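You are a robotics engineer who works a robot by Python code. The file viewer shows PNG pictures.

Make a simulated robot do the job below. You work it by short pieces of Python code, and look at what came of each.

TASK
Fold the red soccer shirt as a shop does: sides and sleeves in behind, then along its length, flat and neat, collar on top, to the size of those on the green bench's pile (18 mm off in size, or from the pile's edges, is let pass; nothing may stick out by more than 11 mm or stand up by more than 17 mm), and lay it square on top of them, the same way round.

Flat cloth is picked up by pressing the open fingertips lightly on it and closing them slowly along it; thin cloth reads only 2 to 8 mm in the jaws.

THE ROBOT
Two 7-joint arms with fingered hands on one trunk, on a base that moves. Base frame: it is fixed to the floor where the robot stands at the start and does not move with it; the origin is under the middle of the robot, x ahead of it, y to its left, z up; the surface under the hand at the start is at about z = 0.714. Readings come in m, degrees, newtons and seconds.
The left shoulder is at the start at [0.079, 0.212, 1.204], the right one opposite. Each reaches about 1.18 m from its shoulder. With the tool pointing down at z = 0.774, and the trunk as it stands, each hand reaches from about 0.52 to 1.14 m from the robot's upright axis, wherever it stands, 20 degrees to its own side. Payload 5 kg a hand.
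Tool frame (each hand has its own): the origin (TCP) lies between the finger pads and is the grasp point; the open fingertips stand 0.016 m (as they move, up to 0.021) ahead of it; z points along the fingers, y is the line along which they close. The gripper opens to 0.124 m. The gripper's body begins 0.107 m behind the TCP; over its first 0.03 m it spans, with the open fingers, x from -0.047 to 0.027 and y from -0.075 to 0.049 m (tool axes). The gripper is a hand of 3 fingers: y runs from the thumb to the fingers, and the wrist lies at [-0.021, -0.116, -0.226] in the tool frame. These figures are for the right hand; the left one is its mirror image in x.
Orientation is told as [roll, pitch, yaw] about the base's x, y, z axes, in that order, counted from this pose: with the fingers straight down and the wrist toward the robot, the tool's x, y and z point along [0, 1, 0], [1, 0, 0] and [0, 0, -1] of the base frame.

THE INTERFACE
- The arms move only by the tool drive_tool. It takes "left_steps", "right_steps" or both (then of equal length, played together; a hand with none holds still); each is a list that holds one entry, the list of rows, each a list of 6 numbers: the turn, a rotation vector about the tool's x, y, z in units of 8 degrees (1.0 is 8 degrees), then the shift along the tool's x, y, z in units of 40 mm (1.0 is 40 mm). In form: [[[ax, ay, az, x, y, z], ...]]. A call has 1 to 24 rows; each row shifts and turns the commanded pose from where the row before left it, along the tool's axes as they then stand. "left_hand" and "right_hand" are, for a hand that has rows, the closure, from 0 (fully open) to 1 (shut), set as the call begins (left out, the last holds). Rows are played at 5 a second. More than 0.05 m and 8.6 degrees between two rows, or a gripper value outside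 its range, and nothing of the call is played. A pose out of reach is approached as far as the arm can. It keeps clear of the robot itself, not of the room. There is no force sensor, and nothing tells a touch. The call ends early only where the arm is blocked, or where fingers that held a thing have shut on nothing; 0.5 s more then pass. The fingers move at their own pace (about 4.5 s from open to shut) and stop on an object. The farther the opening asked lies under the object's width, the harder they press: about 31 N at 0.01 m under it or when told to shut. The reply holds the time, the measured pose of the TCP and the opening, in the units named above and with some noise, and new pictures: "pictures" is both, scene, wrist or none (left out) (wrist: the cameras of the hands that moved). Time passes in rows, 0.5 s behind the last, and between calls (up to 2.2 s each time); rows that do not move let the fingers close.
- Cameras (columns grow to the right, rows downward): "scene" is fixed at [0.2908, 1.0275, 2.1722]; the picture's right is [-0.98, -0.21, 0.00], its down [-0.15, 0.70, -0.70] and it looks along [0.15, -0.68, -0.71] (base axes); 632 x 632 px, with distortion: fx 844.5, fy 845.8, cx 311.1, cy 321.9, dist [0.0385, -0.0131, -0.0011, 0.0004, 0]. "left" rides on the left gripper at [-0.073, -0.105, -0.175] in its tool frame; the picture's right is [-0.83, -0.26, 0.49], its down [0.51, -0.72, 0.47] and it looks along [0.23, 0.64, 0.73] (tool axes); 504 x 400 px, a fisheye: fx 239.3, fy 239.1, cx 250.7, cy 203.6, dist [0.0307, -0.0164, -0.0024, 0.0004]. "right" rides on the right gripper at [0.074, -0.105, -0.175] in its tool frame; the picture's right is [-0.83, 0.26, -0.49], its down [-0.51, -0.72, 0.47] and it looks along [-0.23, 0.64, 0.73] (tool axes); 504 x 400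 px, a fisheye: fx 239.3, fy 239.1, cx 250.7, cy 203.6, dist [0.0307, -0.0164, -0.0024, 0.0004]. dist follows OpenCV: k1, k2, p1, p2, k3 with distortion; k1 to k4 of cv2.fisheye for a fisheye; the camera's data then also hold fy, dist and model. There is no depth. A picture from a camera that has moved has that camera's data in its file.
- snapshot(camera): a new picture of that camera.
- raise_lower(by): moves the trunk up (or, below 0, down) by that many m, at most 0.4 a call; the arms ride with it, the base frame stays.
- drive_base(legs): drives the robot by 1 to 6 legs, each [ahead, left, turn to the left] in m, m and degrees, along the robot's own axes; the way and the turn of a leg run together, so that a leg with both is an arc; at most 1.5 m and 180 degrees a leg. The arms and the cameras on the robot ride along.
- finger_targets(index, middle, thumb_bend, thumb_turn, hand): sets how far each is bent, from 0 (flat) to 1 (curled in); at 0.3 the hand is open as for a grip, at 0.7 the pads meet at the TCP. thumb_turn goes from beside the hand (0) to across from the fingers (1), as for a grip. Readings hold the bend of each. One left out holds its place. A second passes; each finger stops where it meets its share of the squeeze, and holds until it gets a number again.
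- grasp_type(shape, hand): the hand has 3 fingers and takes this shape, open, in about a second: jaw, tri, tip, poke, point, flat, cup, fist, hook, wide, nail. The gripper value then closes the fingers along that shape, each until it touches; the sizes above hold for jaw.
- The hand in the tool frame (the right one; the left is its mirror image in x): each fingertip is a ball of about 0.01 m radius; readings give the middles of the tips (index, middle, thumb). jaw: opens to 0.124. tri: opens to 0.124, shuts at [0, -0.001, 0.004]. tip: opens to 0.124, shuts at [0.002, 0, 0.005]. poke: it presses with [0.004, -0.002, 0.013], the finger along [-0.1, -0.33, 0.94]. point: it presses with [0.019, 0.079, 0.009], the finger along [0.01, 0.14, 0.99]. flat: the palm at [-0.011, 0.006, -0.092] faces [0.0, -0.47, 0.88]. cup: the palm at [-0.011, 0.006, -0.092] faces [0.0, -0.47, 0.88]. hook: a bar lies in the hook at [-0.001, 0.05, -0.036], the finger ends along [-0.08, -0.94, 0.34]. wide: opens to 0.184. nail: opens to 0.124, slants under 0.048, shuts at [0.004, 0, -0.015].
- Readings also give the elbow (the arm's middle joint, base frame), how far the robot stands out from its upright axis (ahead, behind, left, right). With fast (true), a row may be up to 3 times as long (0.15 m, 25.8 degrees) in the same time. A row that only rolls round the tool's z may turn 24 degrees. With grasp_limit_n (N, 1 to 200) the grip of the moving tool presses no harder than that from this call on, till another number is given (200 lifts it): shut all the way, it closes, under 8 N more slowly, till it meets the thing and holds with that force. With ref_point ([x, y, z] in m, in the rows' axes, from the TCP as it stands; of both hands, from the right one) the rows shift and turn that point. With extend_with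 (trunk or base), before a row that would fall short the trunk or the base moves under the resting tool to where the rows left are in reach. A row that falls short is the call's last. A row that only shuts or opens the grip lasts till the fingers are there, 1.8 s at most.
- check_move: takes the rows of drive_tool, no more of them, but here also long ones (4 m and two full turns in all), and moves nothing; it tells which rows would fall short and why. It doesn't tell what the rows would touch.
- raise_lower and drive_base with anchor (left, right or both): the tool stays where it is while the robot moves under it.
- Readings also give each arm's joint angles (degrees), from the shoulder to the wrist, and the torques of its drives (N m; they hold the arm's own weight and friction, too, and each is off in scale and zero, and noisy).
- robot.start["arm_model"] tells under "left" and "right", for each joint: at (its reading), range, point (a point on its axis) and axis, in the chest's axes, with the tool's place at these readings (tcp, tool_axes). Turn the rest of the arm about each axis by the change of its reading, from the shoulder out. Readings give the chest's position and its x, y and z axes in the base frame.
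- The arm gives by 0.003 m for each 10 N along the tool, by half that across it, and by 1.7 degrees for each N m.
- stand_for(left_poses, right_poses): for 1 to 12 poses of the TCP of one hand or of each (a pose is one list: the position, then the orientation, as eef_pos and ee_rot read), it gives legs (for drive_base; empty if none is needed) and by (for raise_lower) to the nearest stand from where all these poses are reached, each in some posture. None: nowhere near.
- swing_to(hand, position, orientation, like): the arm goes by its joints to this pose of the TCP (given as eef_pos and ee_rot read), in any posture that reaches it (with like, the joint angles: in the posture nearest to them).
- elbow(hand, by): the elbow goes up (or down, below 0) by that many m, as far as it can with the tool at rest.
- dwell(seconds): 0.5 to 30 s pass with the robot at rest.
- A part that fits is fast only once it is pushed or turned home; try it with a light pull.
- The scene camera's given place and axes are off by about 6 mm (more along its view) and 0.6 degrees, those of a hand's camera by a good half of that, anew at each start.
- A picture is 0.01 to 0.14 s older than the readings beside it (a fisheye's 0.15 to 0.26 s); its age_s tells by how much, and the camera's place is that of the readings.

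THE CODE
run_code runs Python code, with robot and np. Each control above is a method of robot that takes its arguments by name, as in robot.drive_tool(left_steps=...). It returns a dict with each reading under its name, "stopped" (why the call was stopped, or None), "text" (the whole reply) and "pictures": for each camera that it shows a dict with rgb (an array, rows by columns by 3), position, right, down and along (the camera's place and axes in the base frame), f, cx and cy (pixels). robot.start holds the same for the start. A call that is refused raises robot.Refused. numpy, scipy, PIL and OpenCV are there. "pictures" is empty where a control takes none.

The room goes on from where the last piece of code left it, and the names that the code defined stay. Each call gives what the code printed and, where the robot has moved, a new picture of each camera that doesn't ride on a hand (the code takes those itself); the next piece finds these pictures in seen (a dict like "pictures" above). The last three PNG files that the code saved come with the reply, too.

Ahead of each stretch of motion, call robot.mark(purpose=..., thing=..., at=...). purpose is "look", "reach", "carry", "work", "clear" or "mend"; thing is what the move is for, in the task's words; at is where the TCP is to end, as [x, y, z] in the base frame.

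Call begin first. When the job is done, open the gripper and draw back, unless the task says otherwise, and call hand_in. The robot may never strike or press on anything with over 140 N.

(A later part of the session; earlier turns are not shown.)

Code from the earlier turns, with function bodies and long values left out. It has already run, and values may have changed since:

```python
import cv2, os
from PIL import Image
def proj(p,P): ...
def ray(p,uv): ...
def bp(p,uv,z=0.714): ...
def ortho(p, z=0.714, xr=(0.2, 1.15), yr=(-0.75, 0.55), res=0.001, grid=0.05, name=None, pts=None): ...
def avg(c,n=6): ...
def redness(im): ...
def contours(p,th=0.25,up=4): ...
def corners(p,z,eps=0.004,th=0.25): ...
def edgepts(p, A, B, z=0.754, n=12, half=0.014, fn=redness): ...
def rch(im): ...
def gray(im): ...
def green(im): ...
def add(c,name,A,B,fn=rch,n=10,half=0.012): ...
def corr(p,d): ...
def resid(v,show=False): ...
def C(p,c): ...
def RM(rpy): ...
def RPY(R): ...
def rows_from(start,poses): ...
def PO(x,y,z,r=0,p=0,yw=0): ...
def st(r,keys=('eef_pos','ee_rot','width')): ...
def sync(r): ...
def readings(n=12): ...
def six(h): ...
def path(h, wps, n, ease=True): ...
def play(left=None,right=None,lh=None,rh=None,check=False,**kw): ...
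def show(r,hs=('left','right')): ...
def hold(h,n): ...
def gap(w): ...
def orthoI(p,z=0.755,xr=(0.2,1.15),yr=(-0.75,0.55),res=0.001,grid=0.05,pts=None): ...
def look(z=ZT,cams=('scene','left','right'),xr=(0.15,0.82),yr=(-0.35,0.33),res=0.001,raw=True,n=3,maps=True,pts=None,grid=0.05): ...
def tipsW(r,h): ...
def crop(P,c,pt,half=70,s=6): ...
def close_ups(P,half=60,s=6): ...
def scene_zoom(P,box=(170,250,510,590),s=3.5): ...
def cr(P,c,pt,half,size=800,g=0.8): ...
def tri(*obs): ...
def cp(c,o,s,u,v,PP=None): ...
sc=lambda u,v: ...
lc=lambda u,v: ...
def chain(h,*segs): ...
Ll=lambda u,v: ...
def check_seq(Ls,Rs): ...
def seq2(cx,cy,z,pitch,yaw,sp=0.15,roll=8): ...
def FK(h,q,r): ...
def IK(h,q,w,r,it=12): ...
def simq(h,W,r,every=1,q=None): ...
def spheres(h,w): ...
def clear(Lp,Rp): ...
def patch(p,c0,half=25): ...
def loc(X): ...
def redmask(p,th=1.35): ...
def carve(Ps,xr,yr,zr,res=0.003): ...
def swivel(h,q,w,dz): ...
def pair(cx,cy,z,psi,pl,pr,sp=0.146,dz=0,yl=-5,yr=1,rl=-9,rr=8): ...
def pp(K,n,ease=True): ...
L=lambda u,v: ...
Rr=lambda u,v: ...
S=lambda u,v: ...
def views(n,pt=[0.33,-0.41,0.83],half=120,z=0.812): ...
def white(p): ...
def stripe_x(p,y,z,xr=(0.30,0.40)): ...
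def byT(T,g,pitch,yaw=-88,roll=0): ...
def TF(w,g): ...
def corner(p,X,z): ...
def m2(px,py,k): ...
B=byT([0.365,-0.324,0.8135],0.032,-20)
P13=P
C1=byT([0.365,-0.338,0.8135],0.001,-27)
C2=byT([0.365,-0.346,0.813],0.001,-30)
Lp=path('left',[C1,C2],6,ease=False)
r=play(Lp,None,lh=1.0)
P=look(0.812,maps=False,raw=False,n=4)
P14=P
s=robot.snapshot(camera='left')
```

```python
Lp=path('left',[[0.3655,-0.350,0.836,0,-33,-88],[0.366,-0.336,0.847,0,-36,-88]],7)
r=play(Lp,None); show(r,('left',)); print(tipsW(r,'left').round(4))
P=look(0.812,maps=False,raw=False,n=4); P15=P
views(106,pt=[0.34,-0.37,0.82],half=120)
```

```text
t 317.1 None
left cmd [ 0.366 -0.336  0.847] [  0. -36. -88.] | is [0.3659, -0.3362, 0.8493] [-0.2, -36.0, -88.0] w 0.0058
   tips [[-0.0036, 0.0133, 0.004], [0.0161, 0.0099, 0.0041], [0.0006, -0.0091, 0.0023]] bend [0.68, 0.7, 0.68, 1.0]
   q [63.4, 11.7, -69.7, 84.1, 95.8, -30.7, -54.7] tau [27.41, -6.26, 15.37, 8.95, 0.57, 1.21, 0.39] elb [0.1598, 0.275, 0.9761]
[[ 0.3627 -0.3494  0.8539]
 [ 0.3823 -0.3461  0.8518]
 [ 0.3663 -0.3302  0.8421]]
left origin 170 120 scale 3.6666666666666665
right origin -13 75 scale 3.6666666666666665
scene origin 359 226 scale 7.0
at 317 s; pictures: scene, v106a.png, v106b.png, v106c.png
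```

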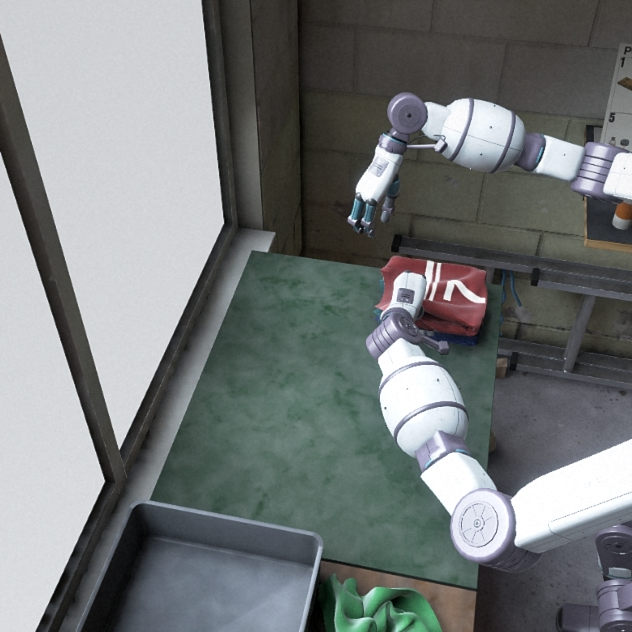

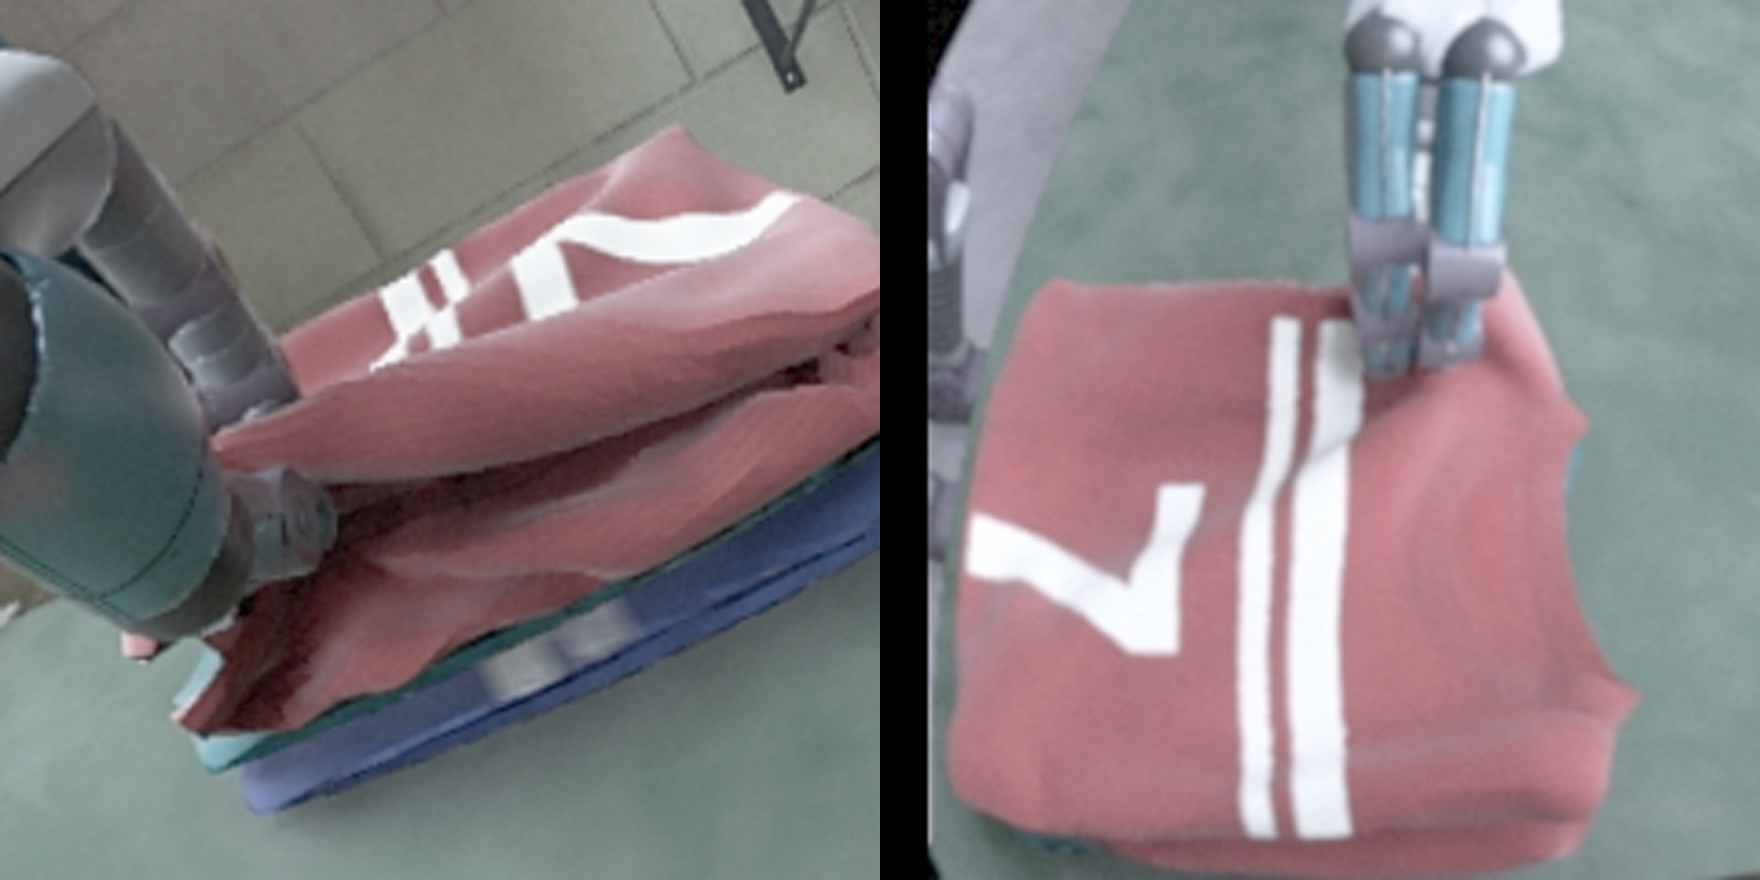

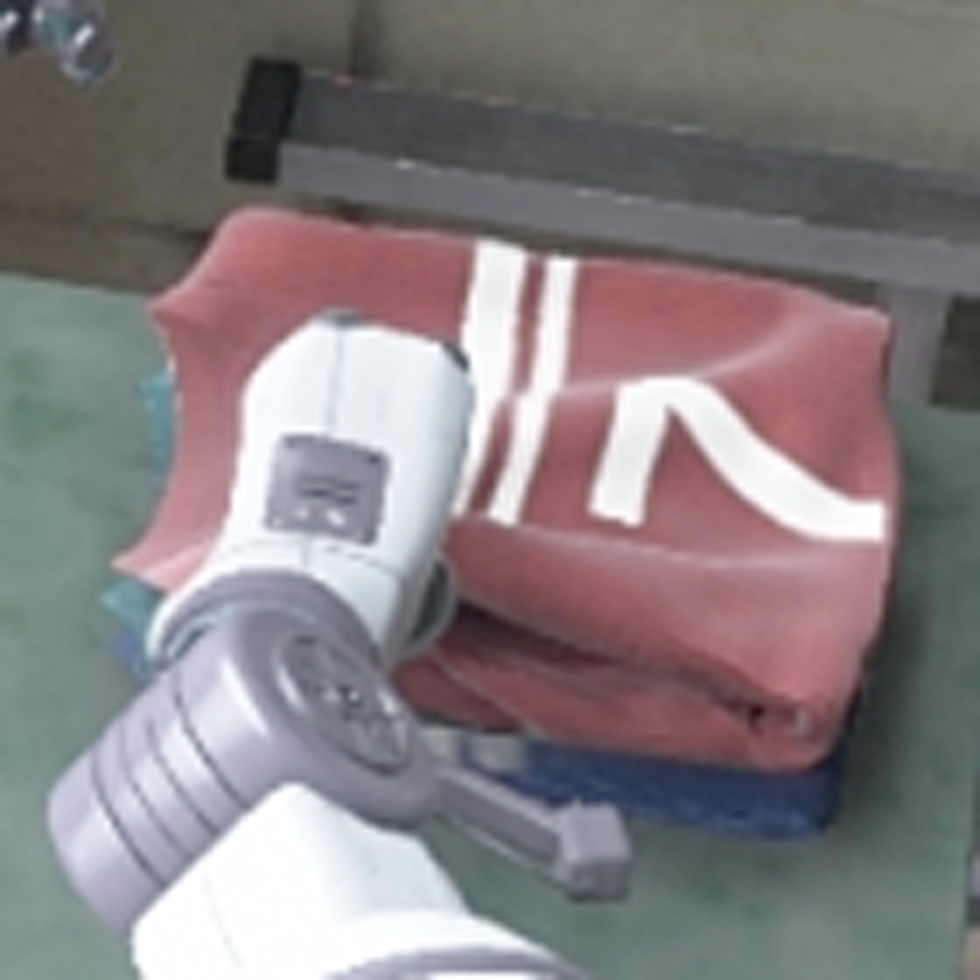

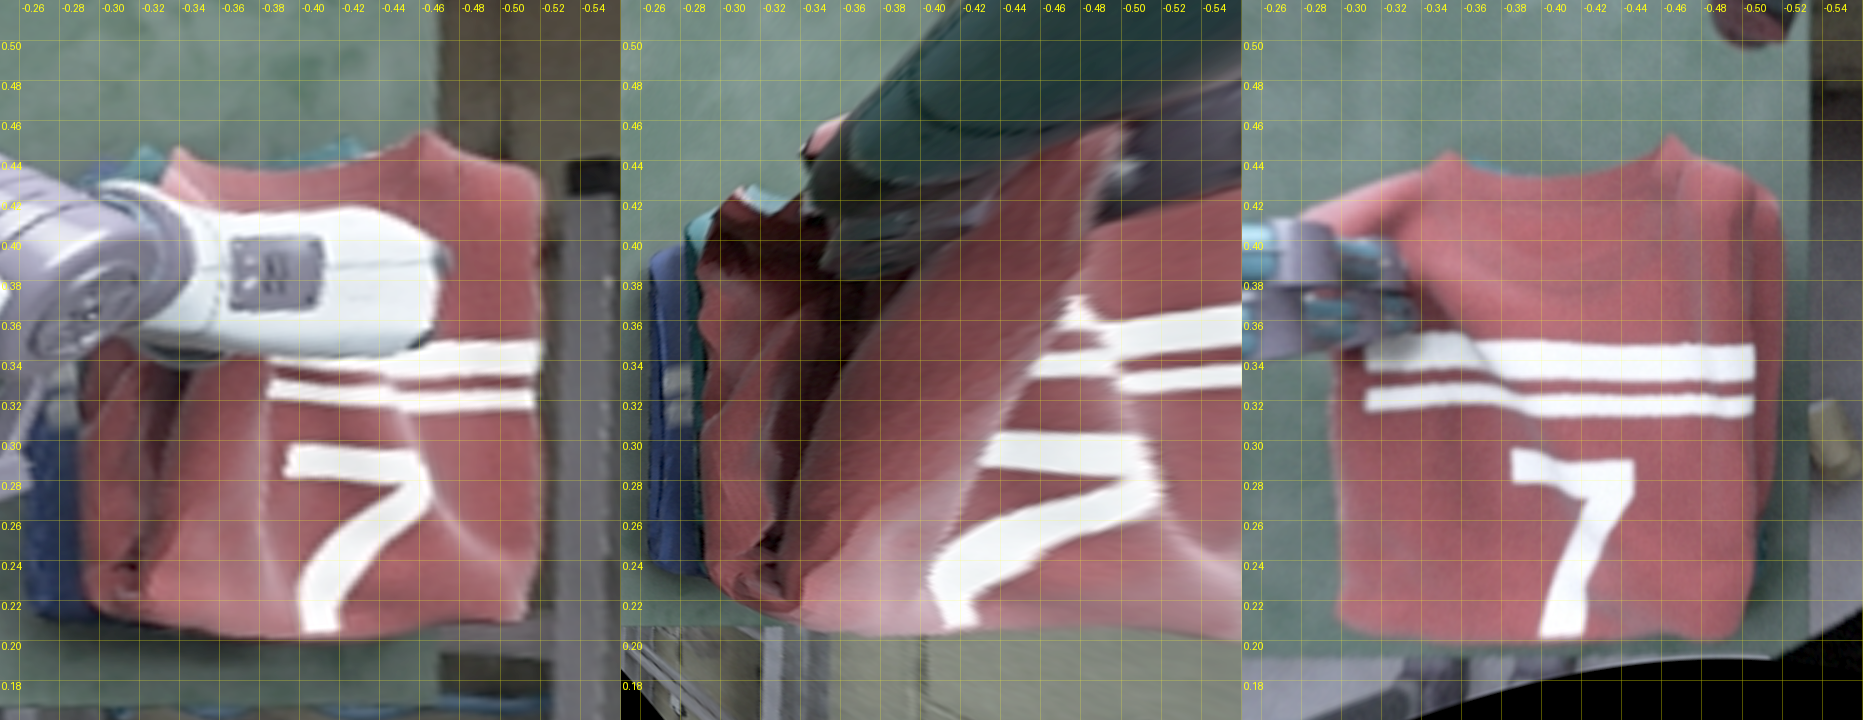

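```python
Lp=path('left',[[0.365,-0.355,0.839,0,-36,-88],[0.364,-0.368,0.8225,0,-36,-88]],8)
r=play(Lp,None); show(r,('left',)); print(tipsW(r,'left').round(4))
P=look(0.812,maps=False,raw=False,n=4); P16=P
views(107,pt=[0.34,-0.37,0.82],half=120)
```

```text
t 319.4 None
left cmd [ 0.364  -0.368   0.8225] [  0. -36. -88.] | is [0.3633, -0.3674, 0.8259] [-0.3, -36.0, -88.0] w 0.0058
   tips [[-0.0039, 0.0135, 0.0056], [0.0161, 0.0099, 0.0041], [0.0014, -0.0082, 0.0025]] bend [0.68, 0.7, 0.68, 1.0]
   q [62.4, 7.7, -70.2, 79.1, 96.8, -29.9, -58.2] tau [26.53, -7.03, 12.73, 8.07, 0.19, 0.8, 0.39] elb [0.156, 0.2418, 0.968]
[[ 0.3599 -0.3817  0.8293]
 [ 0.3797 -0.3773  0.8283]
 [ 0.3645 -0.3622  0.8191]]
left origin 156 118 scale 3.6666666666666665
right origin -13 75 scale 3.6666666666666665
scene origin 359 226 scale 7.0
at 319 s; pictures: scene, v107a.png, v107b.png, v107c.png
```

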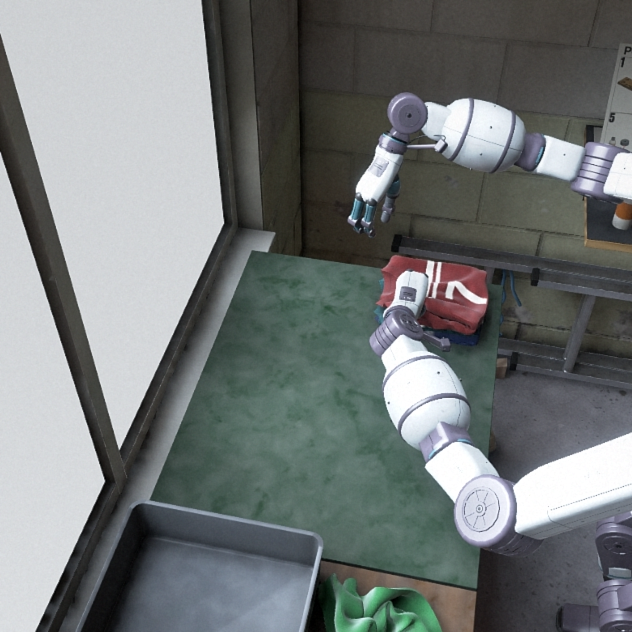

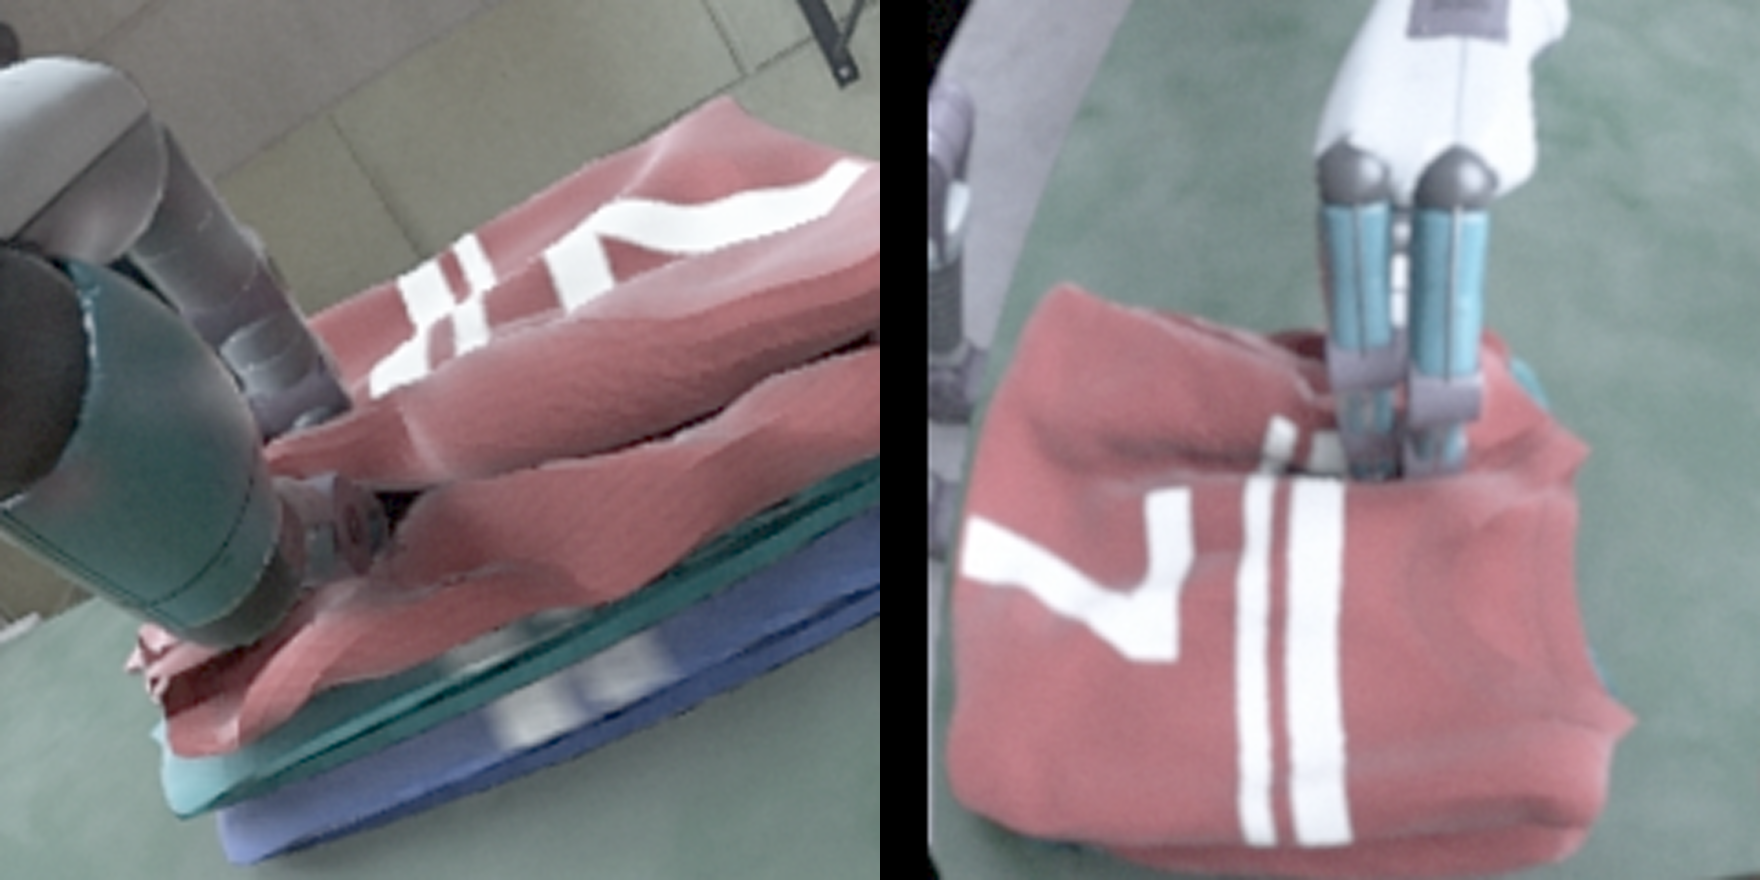

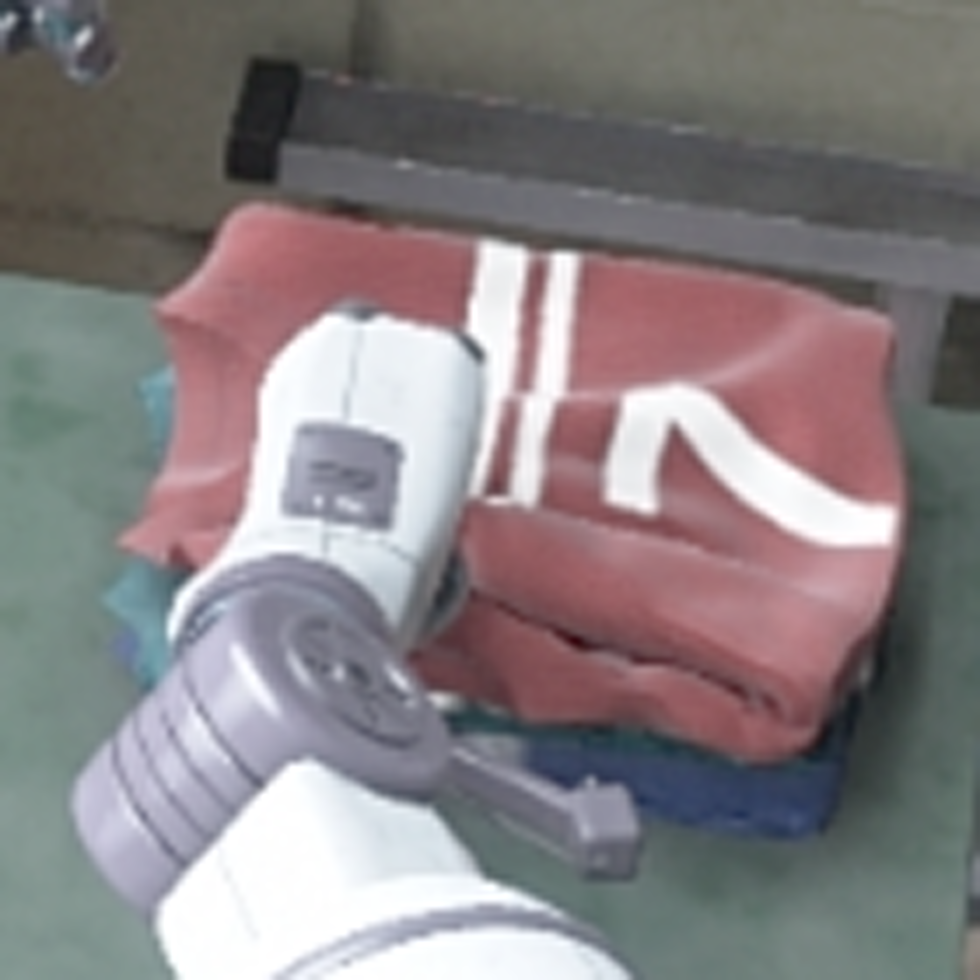

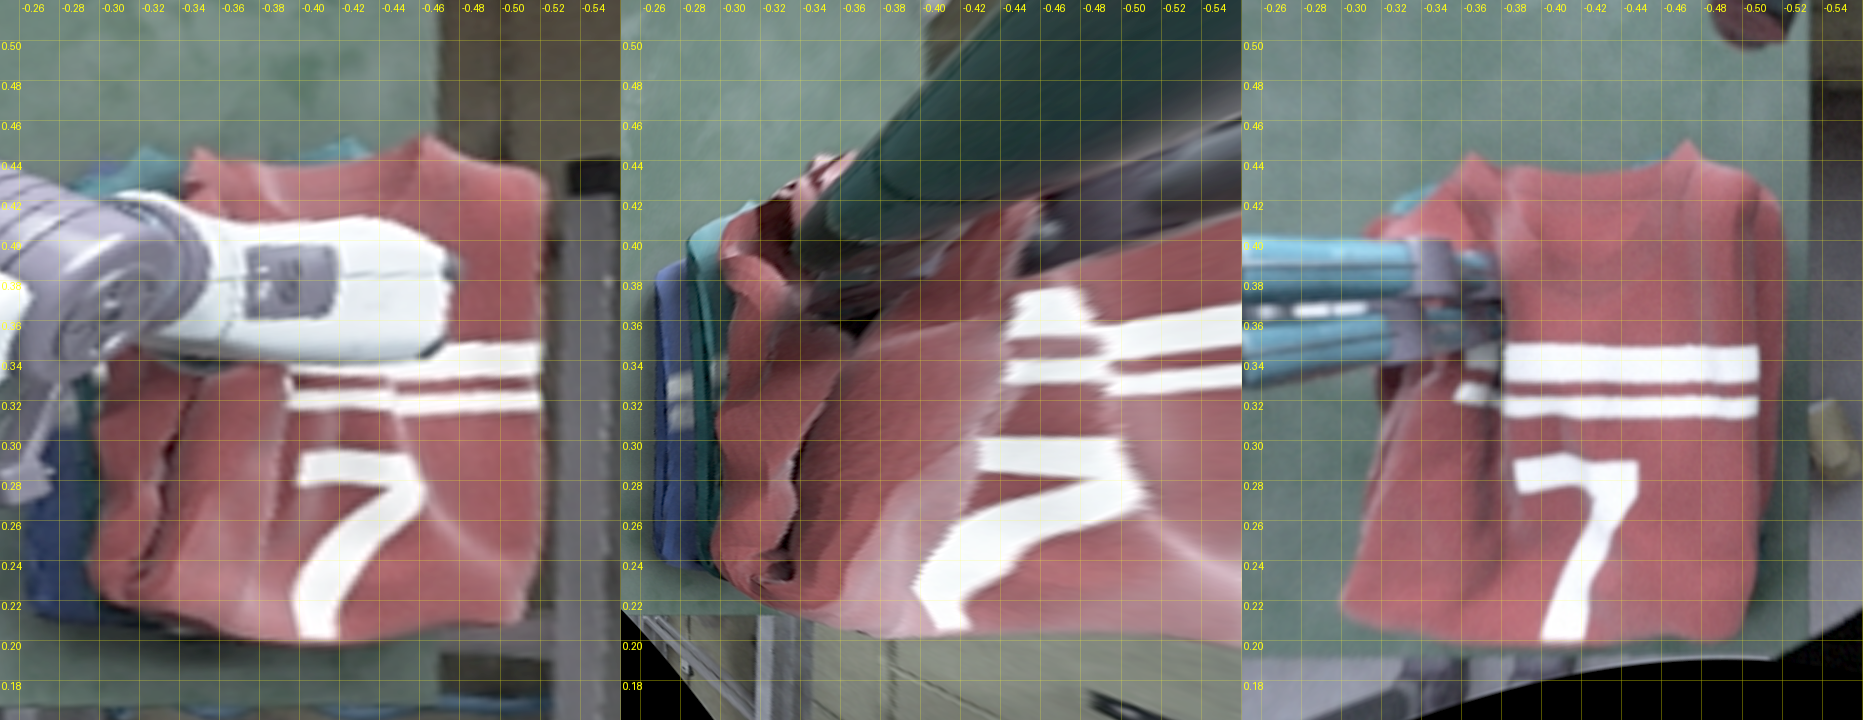

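```python
Lp=chain('left',([[0.364,-0.364,0.831,0,-36,-88]],5,False),([[0.364,-0.352,0.845,0,-33,-88],[0.362,-0.322,0.875,0,-26,-88]],8))
r=play(Lp,None,lh=gap(0.03)); show(r,('left',)); print(tipsW(r,'left').round(4))
P=look(0.812,maps=False,raw=False,n=4); P17=P
views(108,pt=[0.34,-0.37,0.82],half=120)
```

```text
t 322.3 None
left cmd [ 0.362 -0.322  0.875] [ -0. -26. -88.] | is [0.3621, -0.3225, 0.8774] [-0.1, -26.1, -88.1] w 0.0282
   tips [[-0.0071, 0.0235, 0.0043], [0.0163, 0.0251, 0.0038], [0.0004, -0.0251, 0.0043]] bend [0.61, 0.6, 0.62, 1.0]
   q [72.4, 13.6, -76.6, 89.5, 82.5, -33.6, -32.4] tau [28.52, -4.15, 18.38, 8.16, 0.41, 1.66, 0.39] elb [0.2051, 0.29, 1.0321]
[[ 0.3558 -0.3457  0.8839]
 [ 0.3792 -0.3462  0.885 ]
 [ 0.3618 -0.3018  0.8625]]
left origin 174 125 scale 3.6666666666666665
right origin -13 75 scale 3.6666666666666665
scene origin 359 226 scale 7.0
at 322 s; pictures: scene, v108a.png, v108b.png, v108c.png
```

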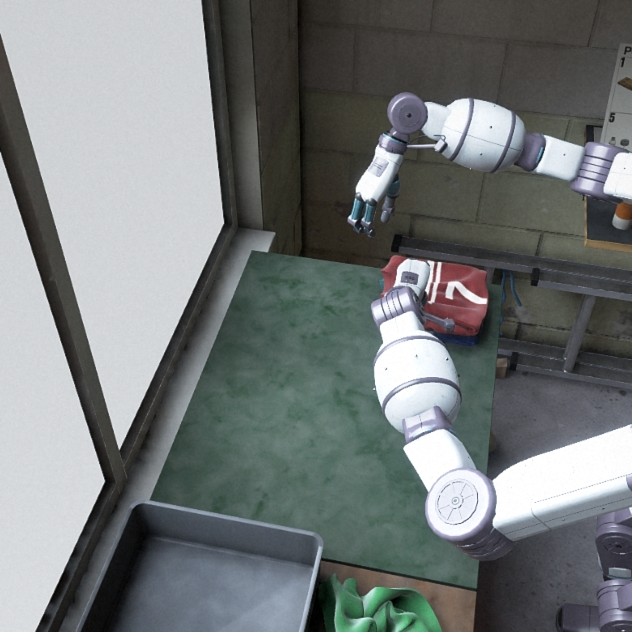

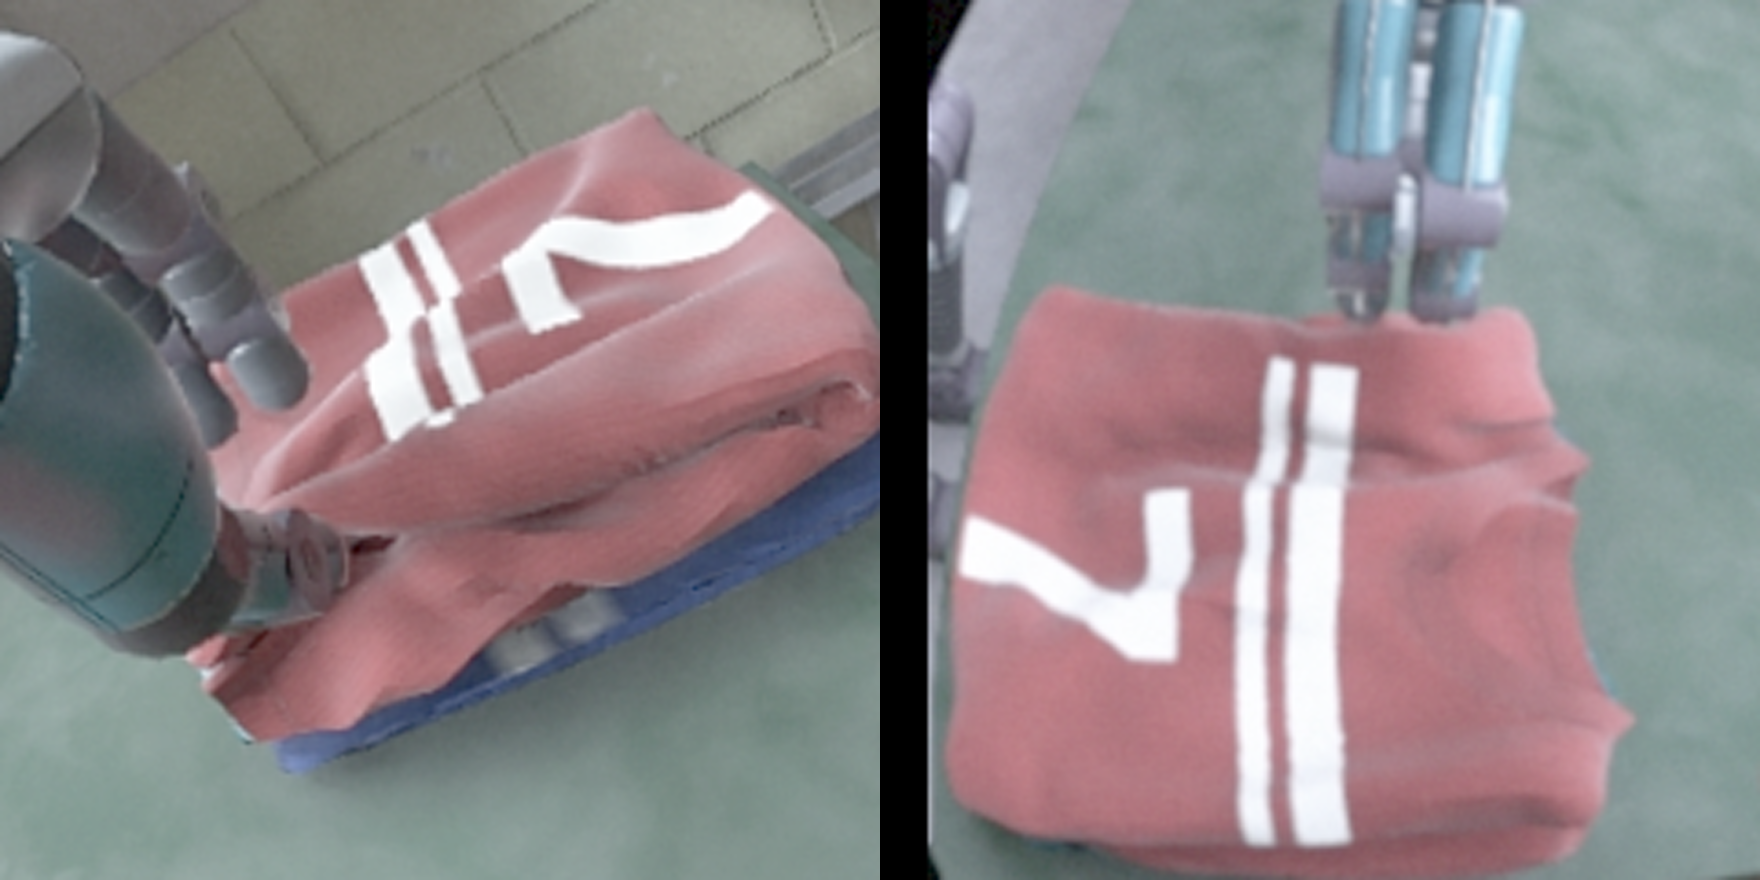

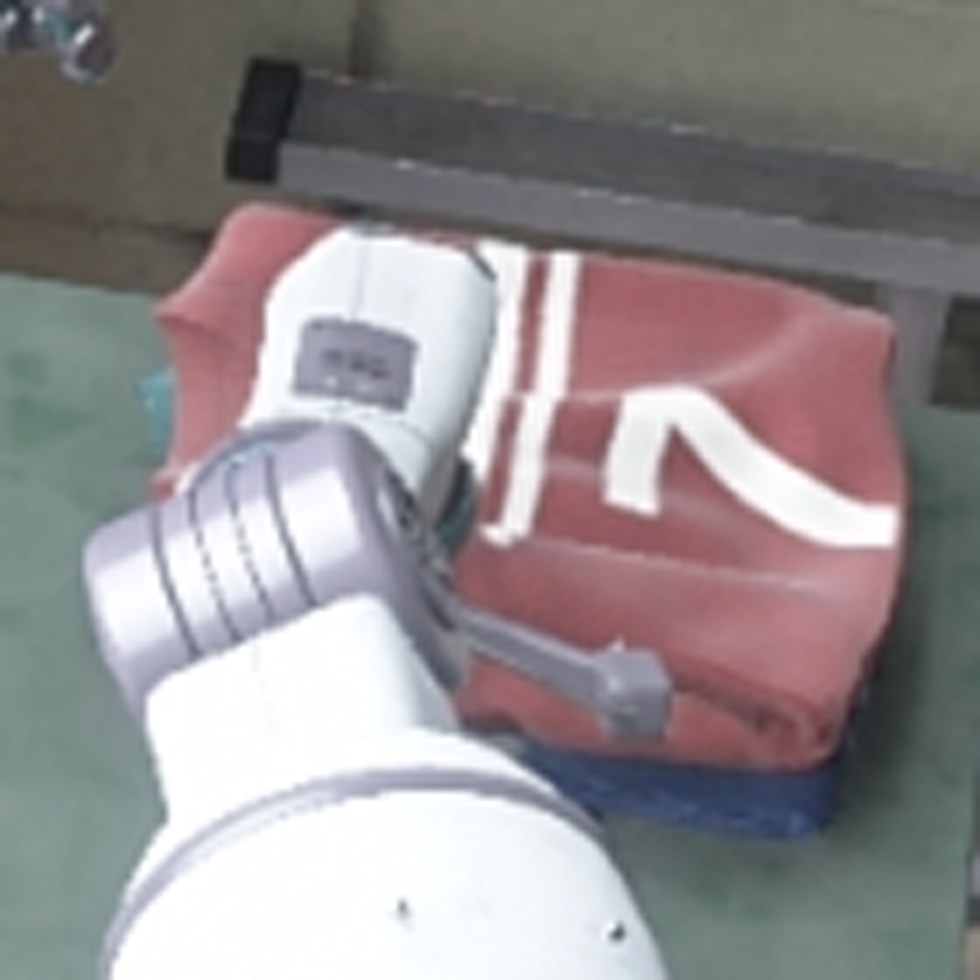

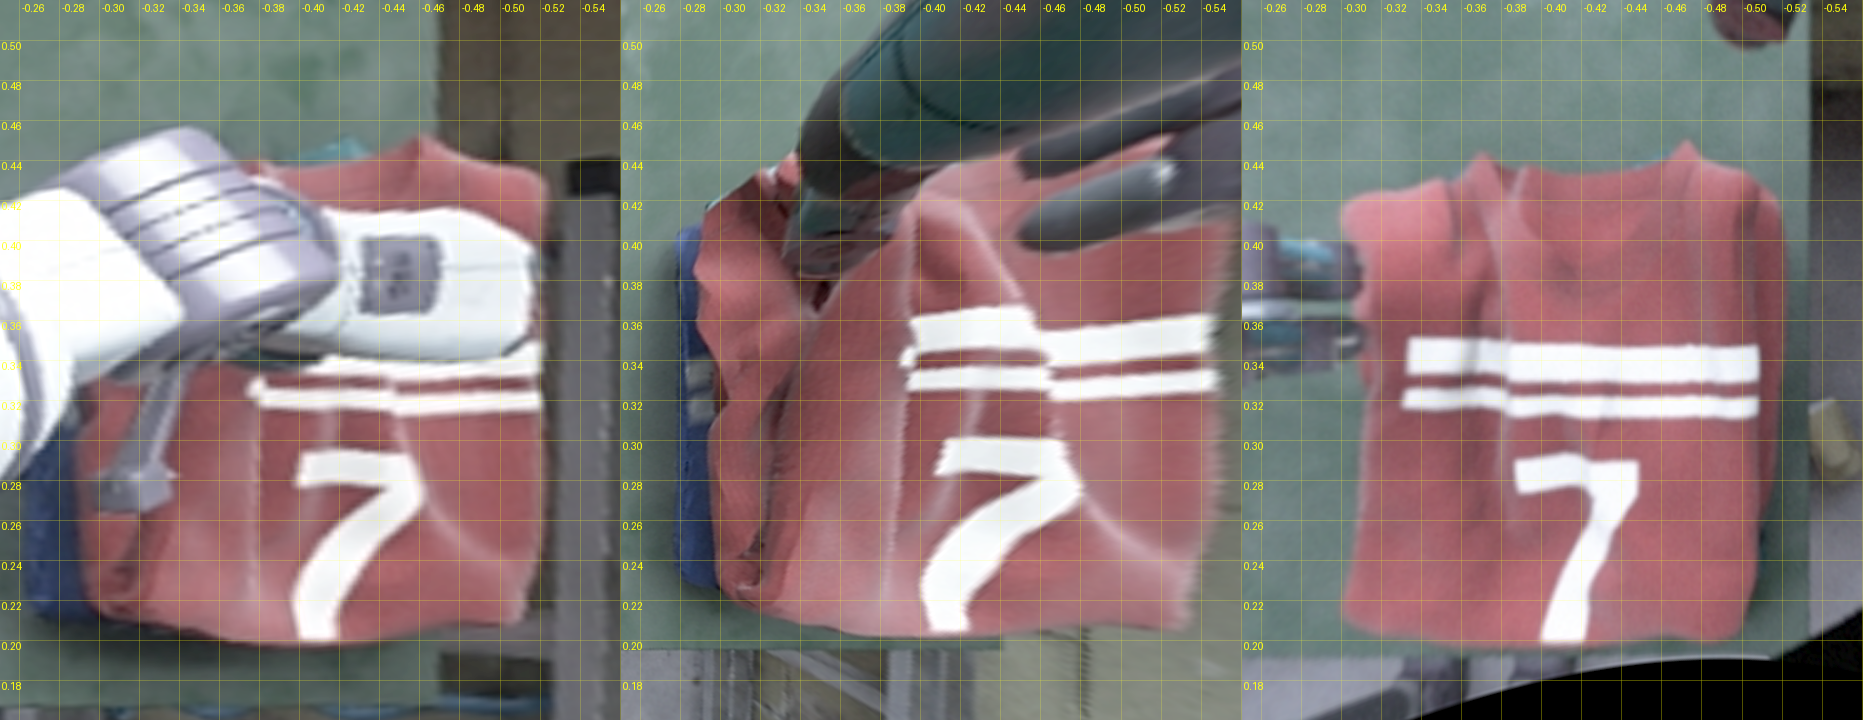

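```python
for c in ('left','right'): print(c,P17[c]['position'].round(4))
Image.fromarray(cr(P17,'left',[0.33,-0.35,0.82],95,1140,0.55)).save('w4.png')
Image.fromarray(cr(P17,'right',[0.33,-0.41,0.82],100,1100,0.6)).save('w5.png')
def m2(px,py,k): return (0.52-py*0.0005,-0.25-(px-621*k)*0.0005)
F={'7tl':{'l':m2(943,437,1),'r':m2(1515,460,2),'s':m2(302,451,0)},
   '7tr':{'l':m2(1064,439,1),'r':m2(1638,462,2),'s':m2(410,455,0)},
   '7bl':{'l':m2(936,474,1),'r':m2(1518,493,2),'s':m2(299,487,0)},
   's2b':{'l':m2(908,388,1),'r':m2(1403,408,2),'s':m2(250,392,0)}}
V={'l':P17['left'],'r':P17['right'],'s':P17['scene']}
for n,f in F.items():
    uv={k:proj(V[k],np.array([*f[k],0.812])) for k in f}
    print(n,[ (ks,tri(*[(V[k],uv[k]) for k in ks])[0].round(4)) for ks in ('rs','lr')])
```

```text
left [ 0.2865 -0.1513  0.9874]
right [ 0.3623 -0.5243  1.116 ]
left origin 210 157 scale 6.0
right origin -2 124 scale 5.5
7tl [('rs', array([ 0.2934, -0.3909,  0.822 ])), ('lr', array([ 0.2969, -0.3923,  0.8256]))]
7tr [('rs', array([ 0.2914, -0.4493,  0.8178])), ('lr', array([ 0.2959, -0.4507,  0.8245]))]
7bl [('rs', array([ 0.2762, -0.3915,  0.8199])), ('lr', array([ 0.2801, -0.3928,  0.8231]))]
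s2b [('rs', array([ 0.3217, -0.3476,  0.839 ])), ('lr', array([ 0.3198, -0.3504,  0.8431]))]
at 322 s; pictures: w4.png, w5.png
```

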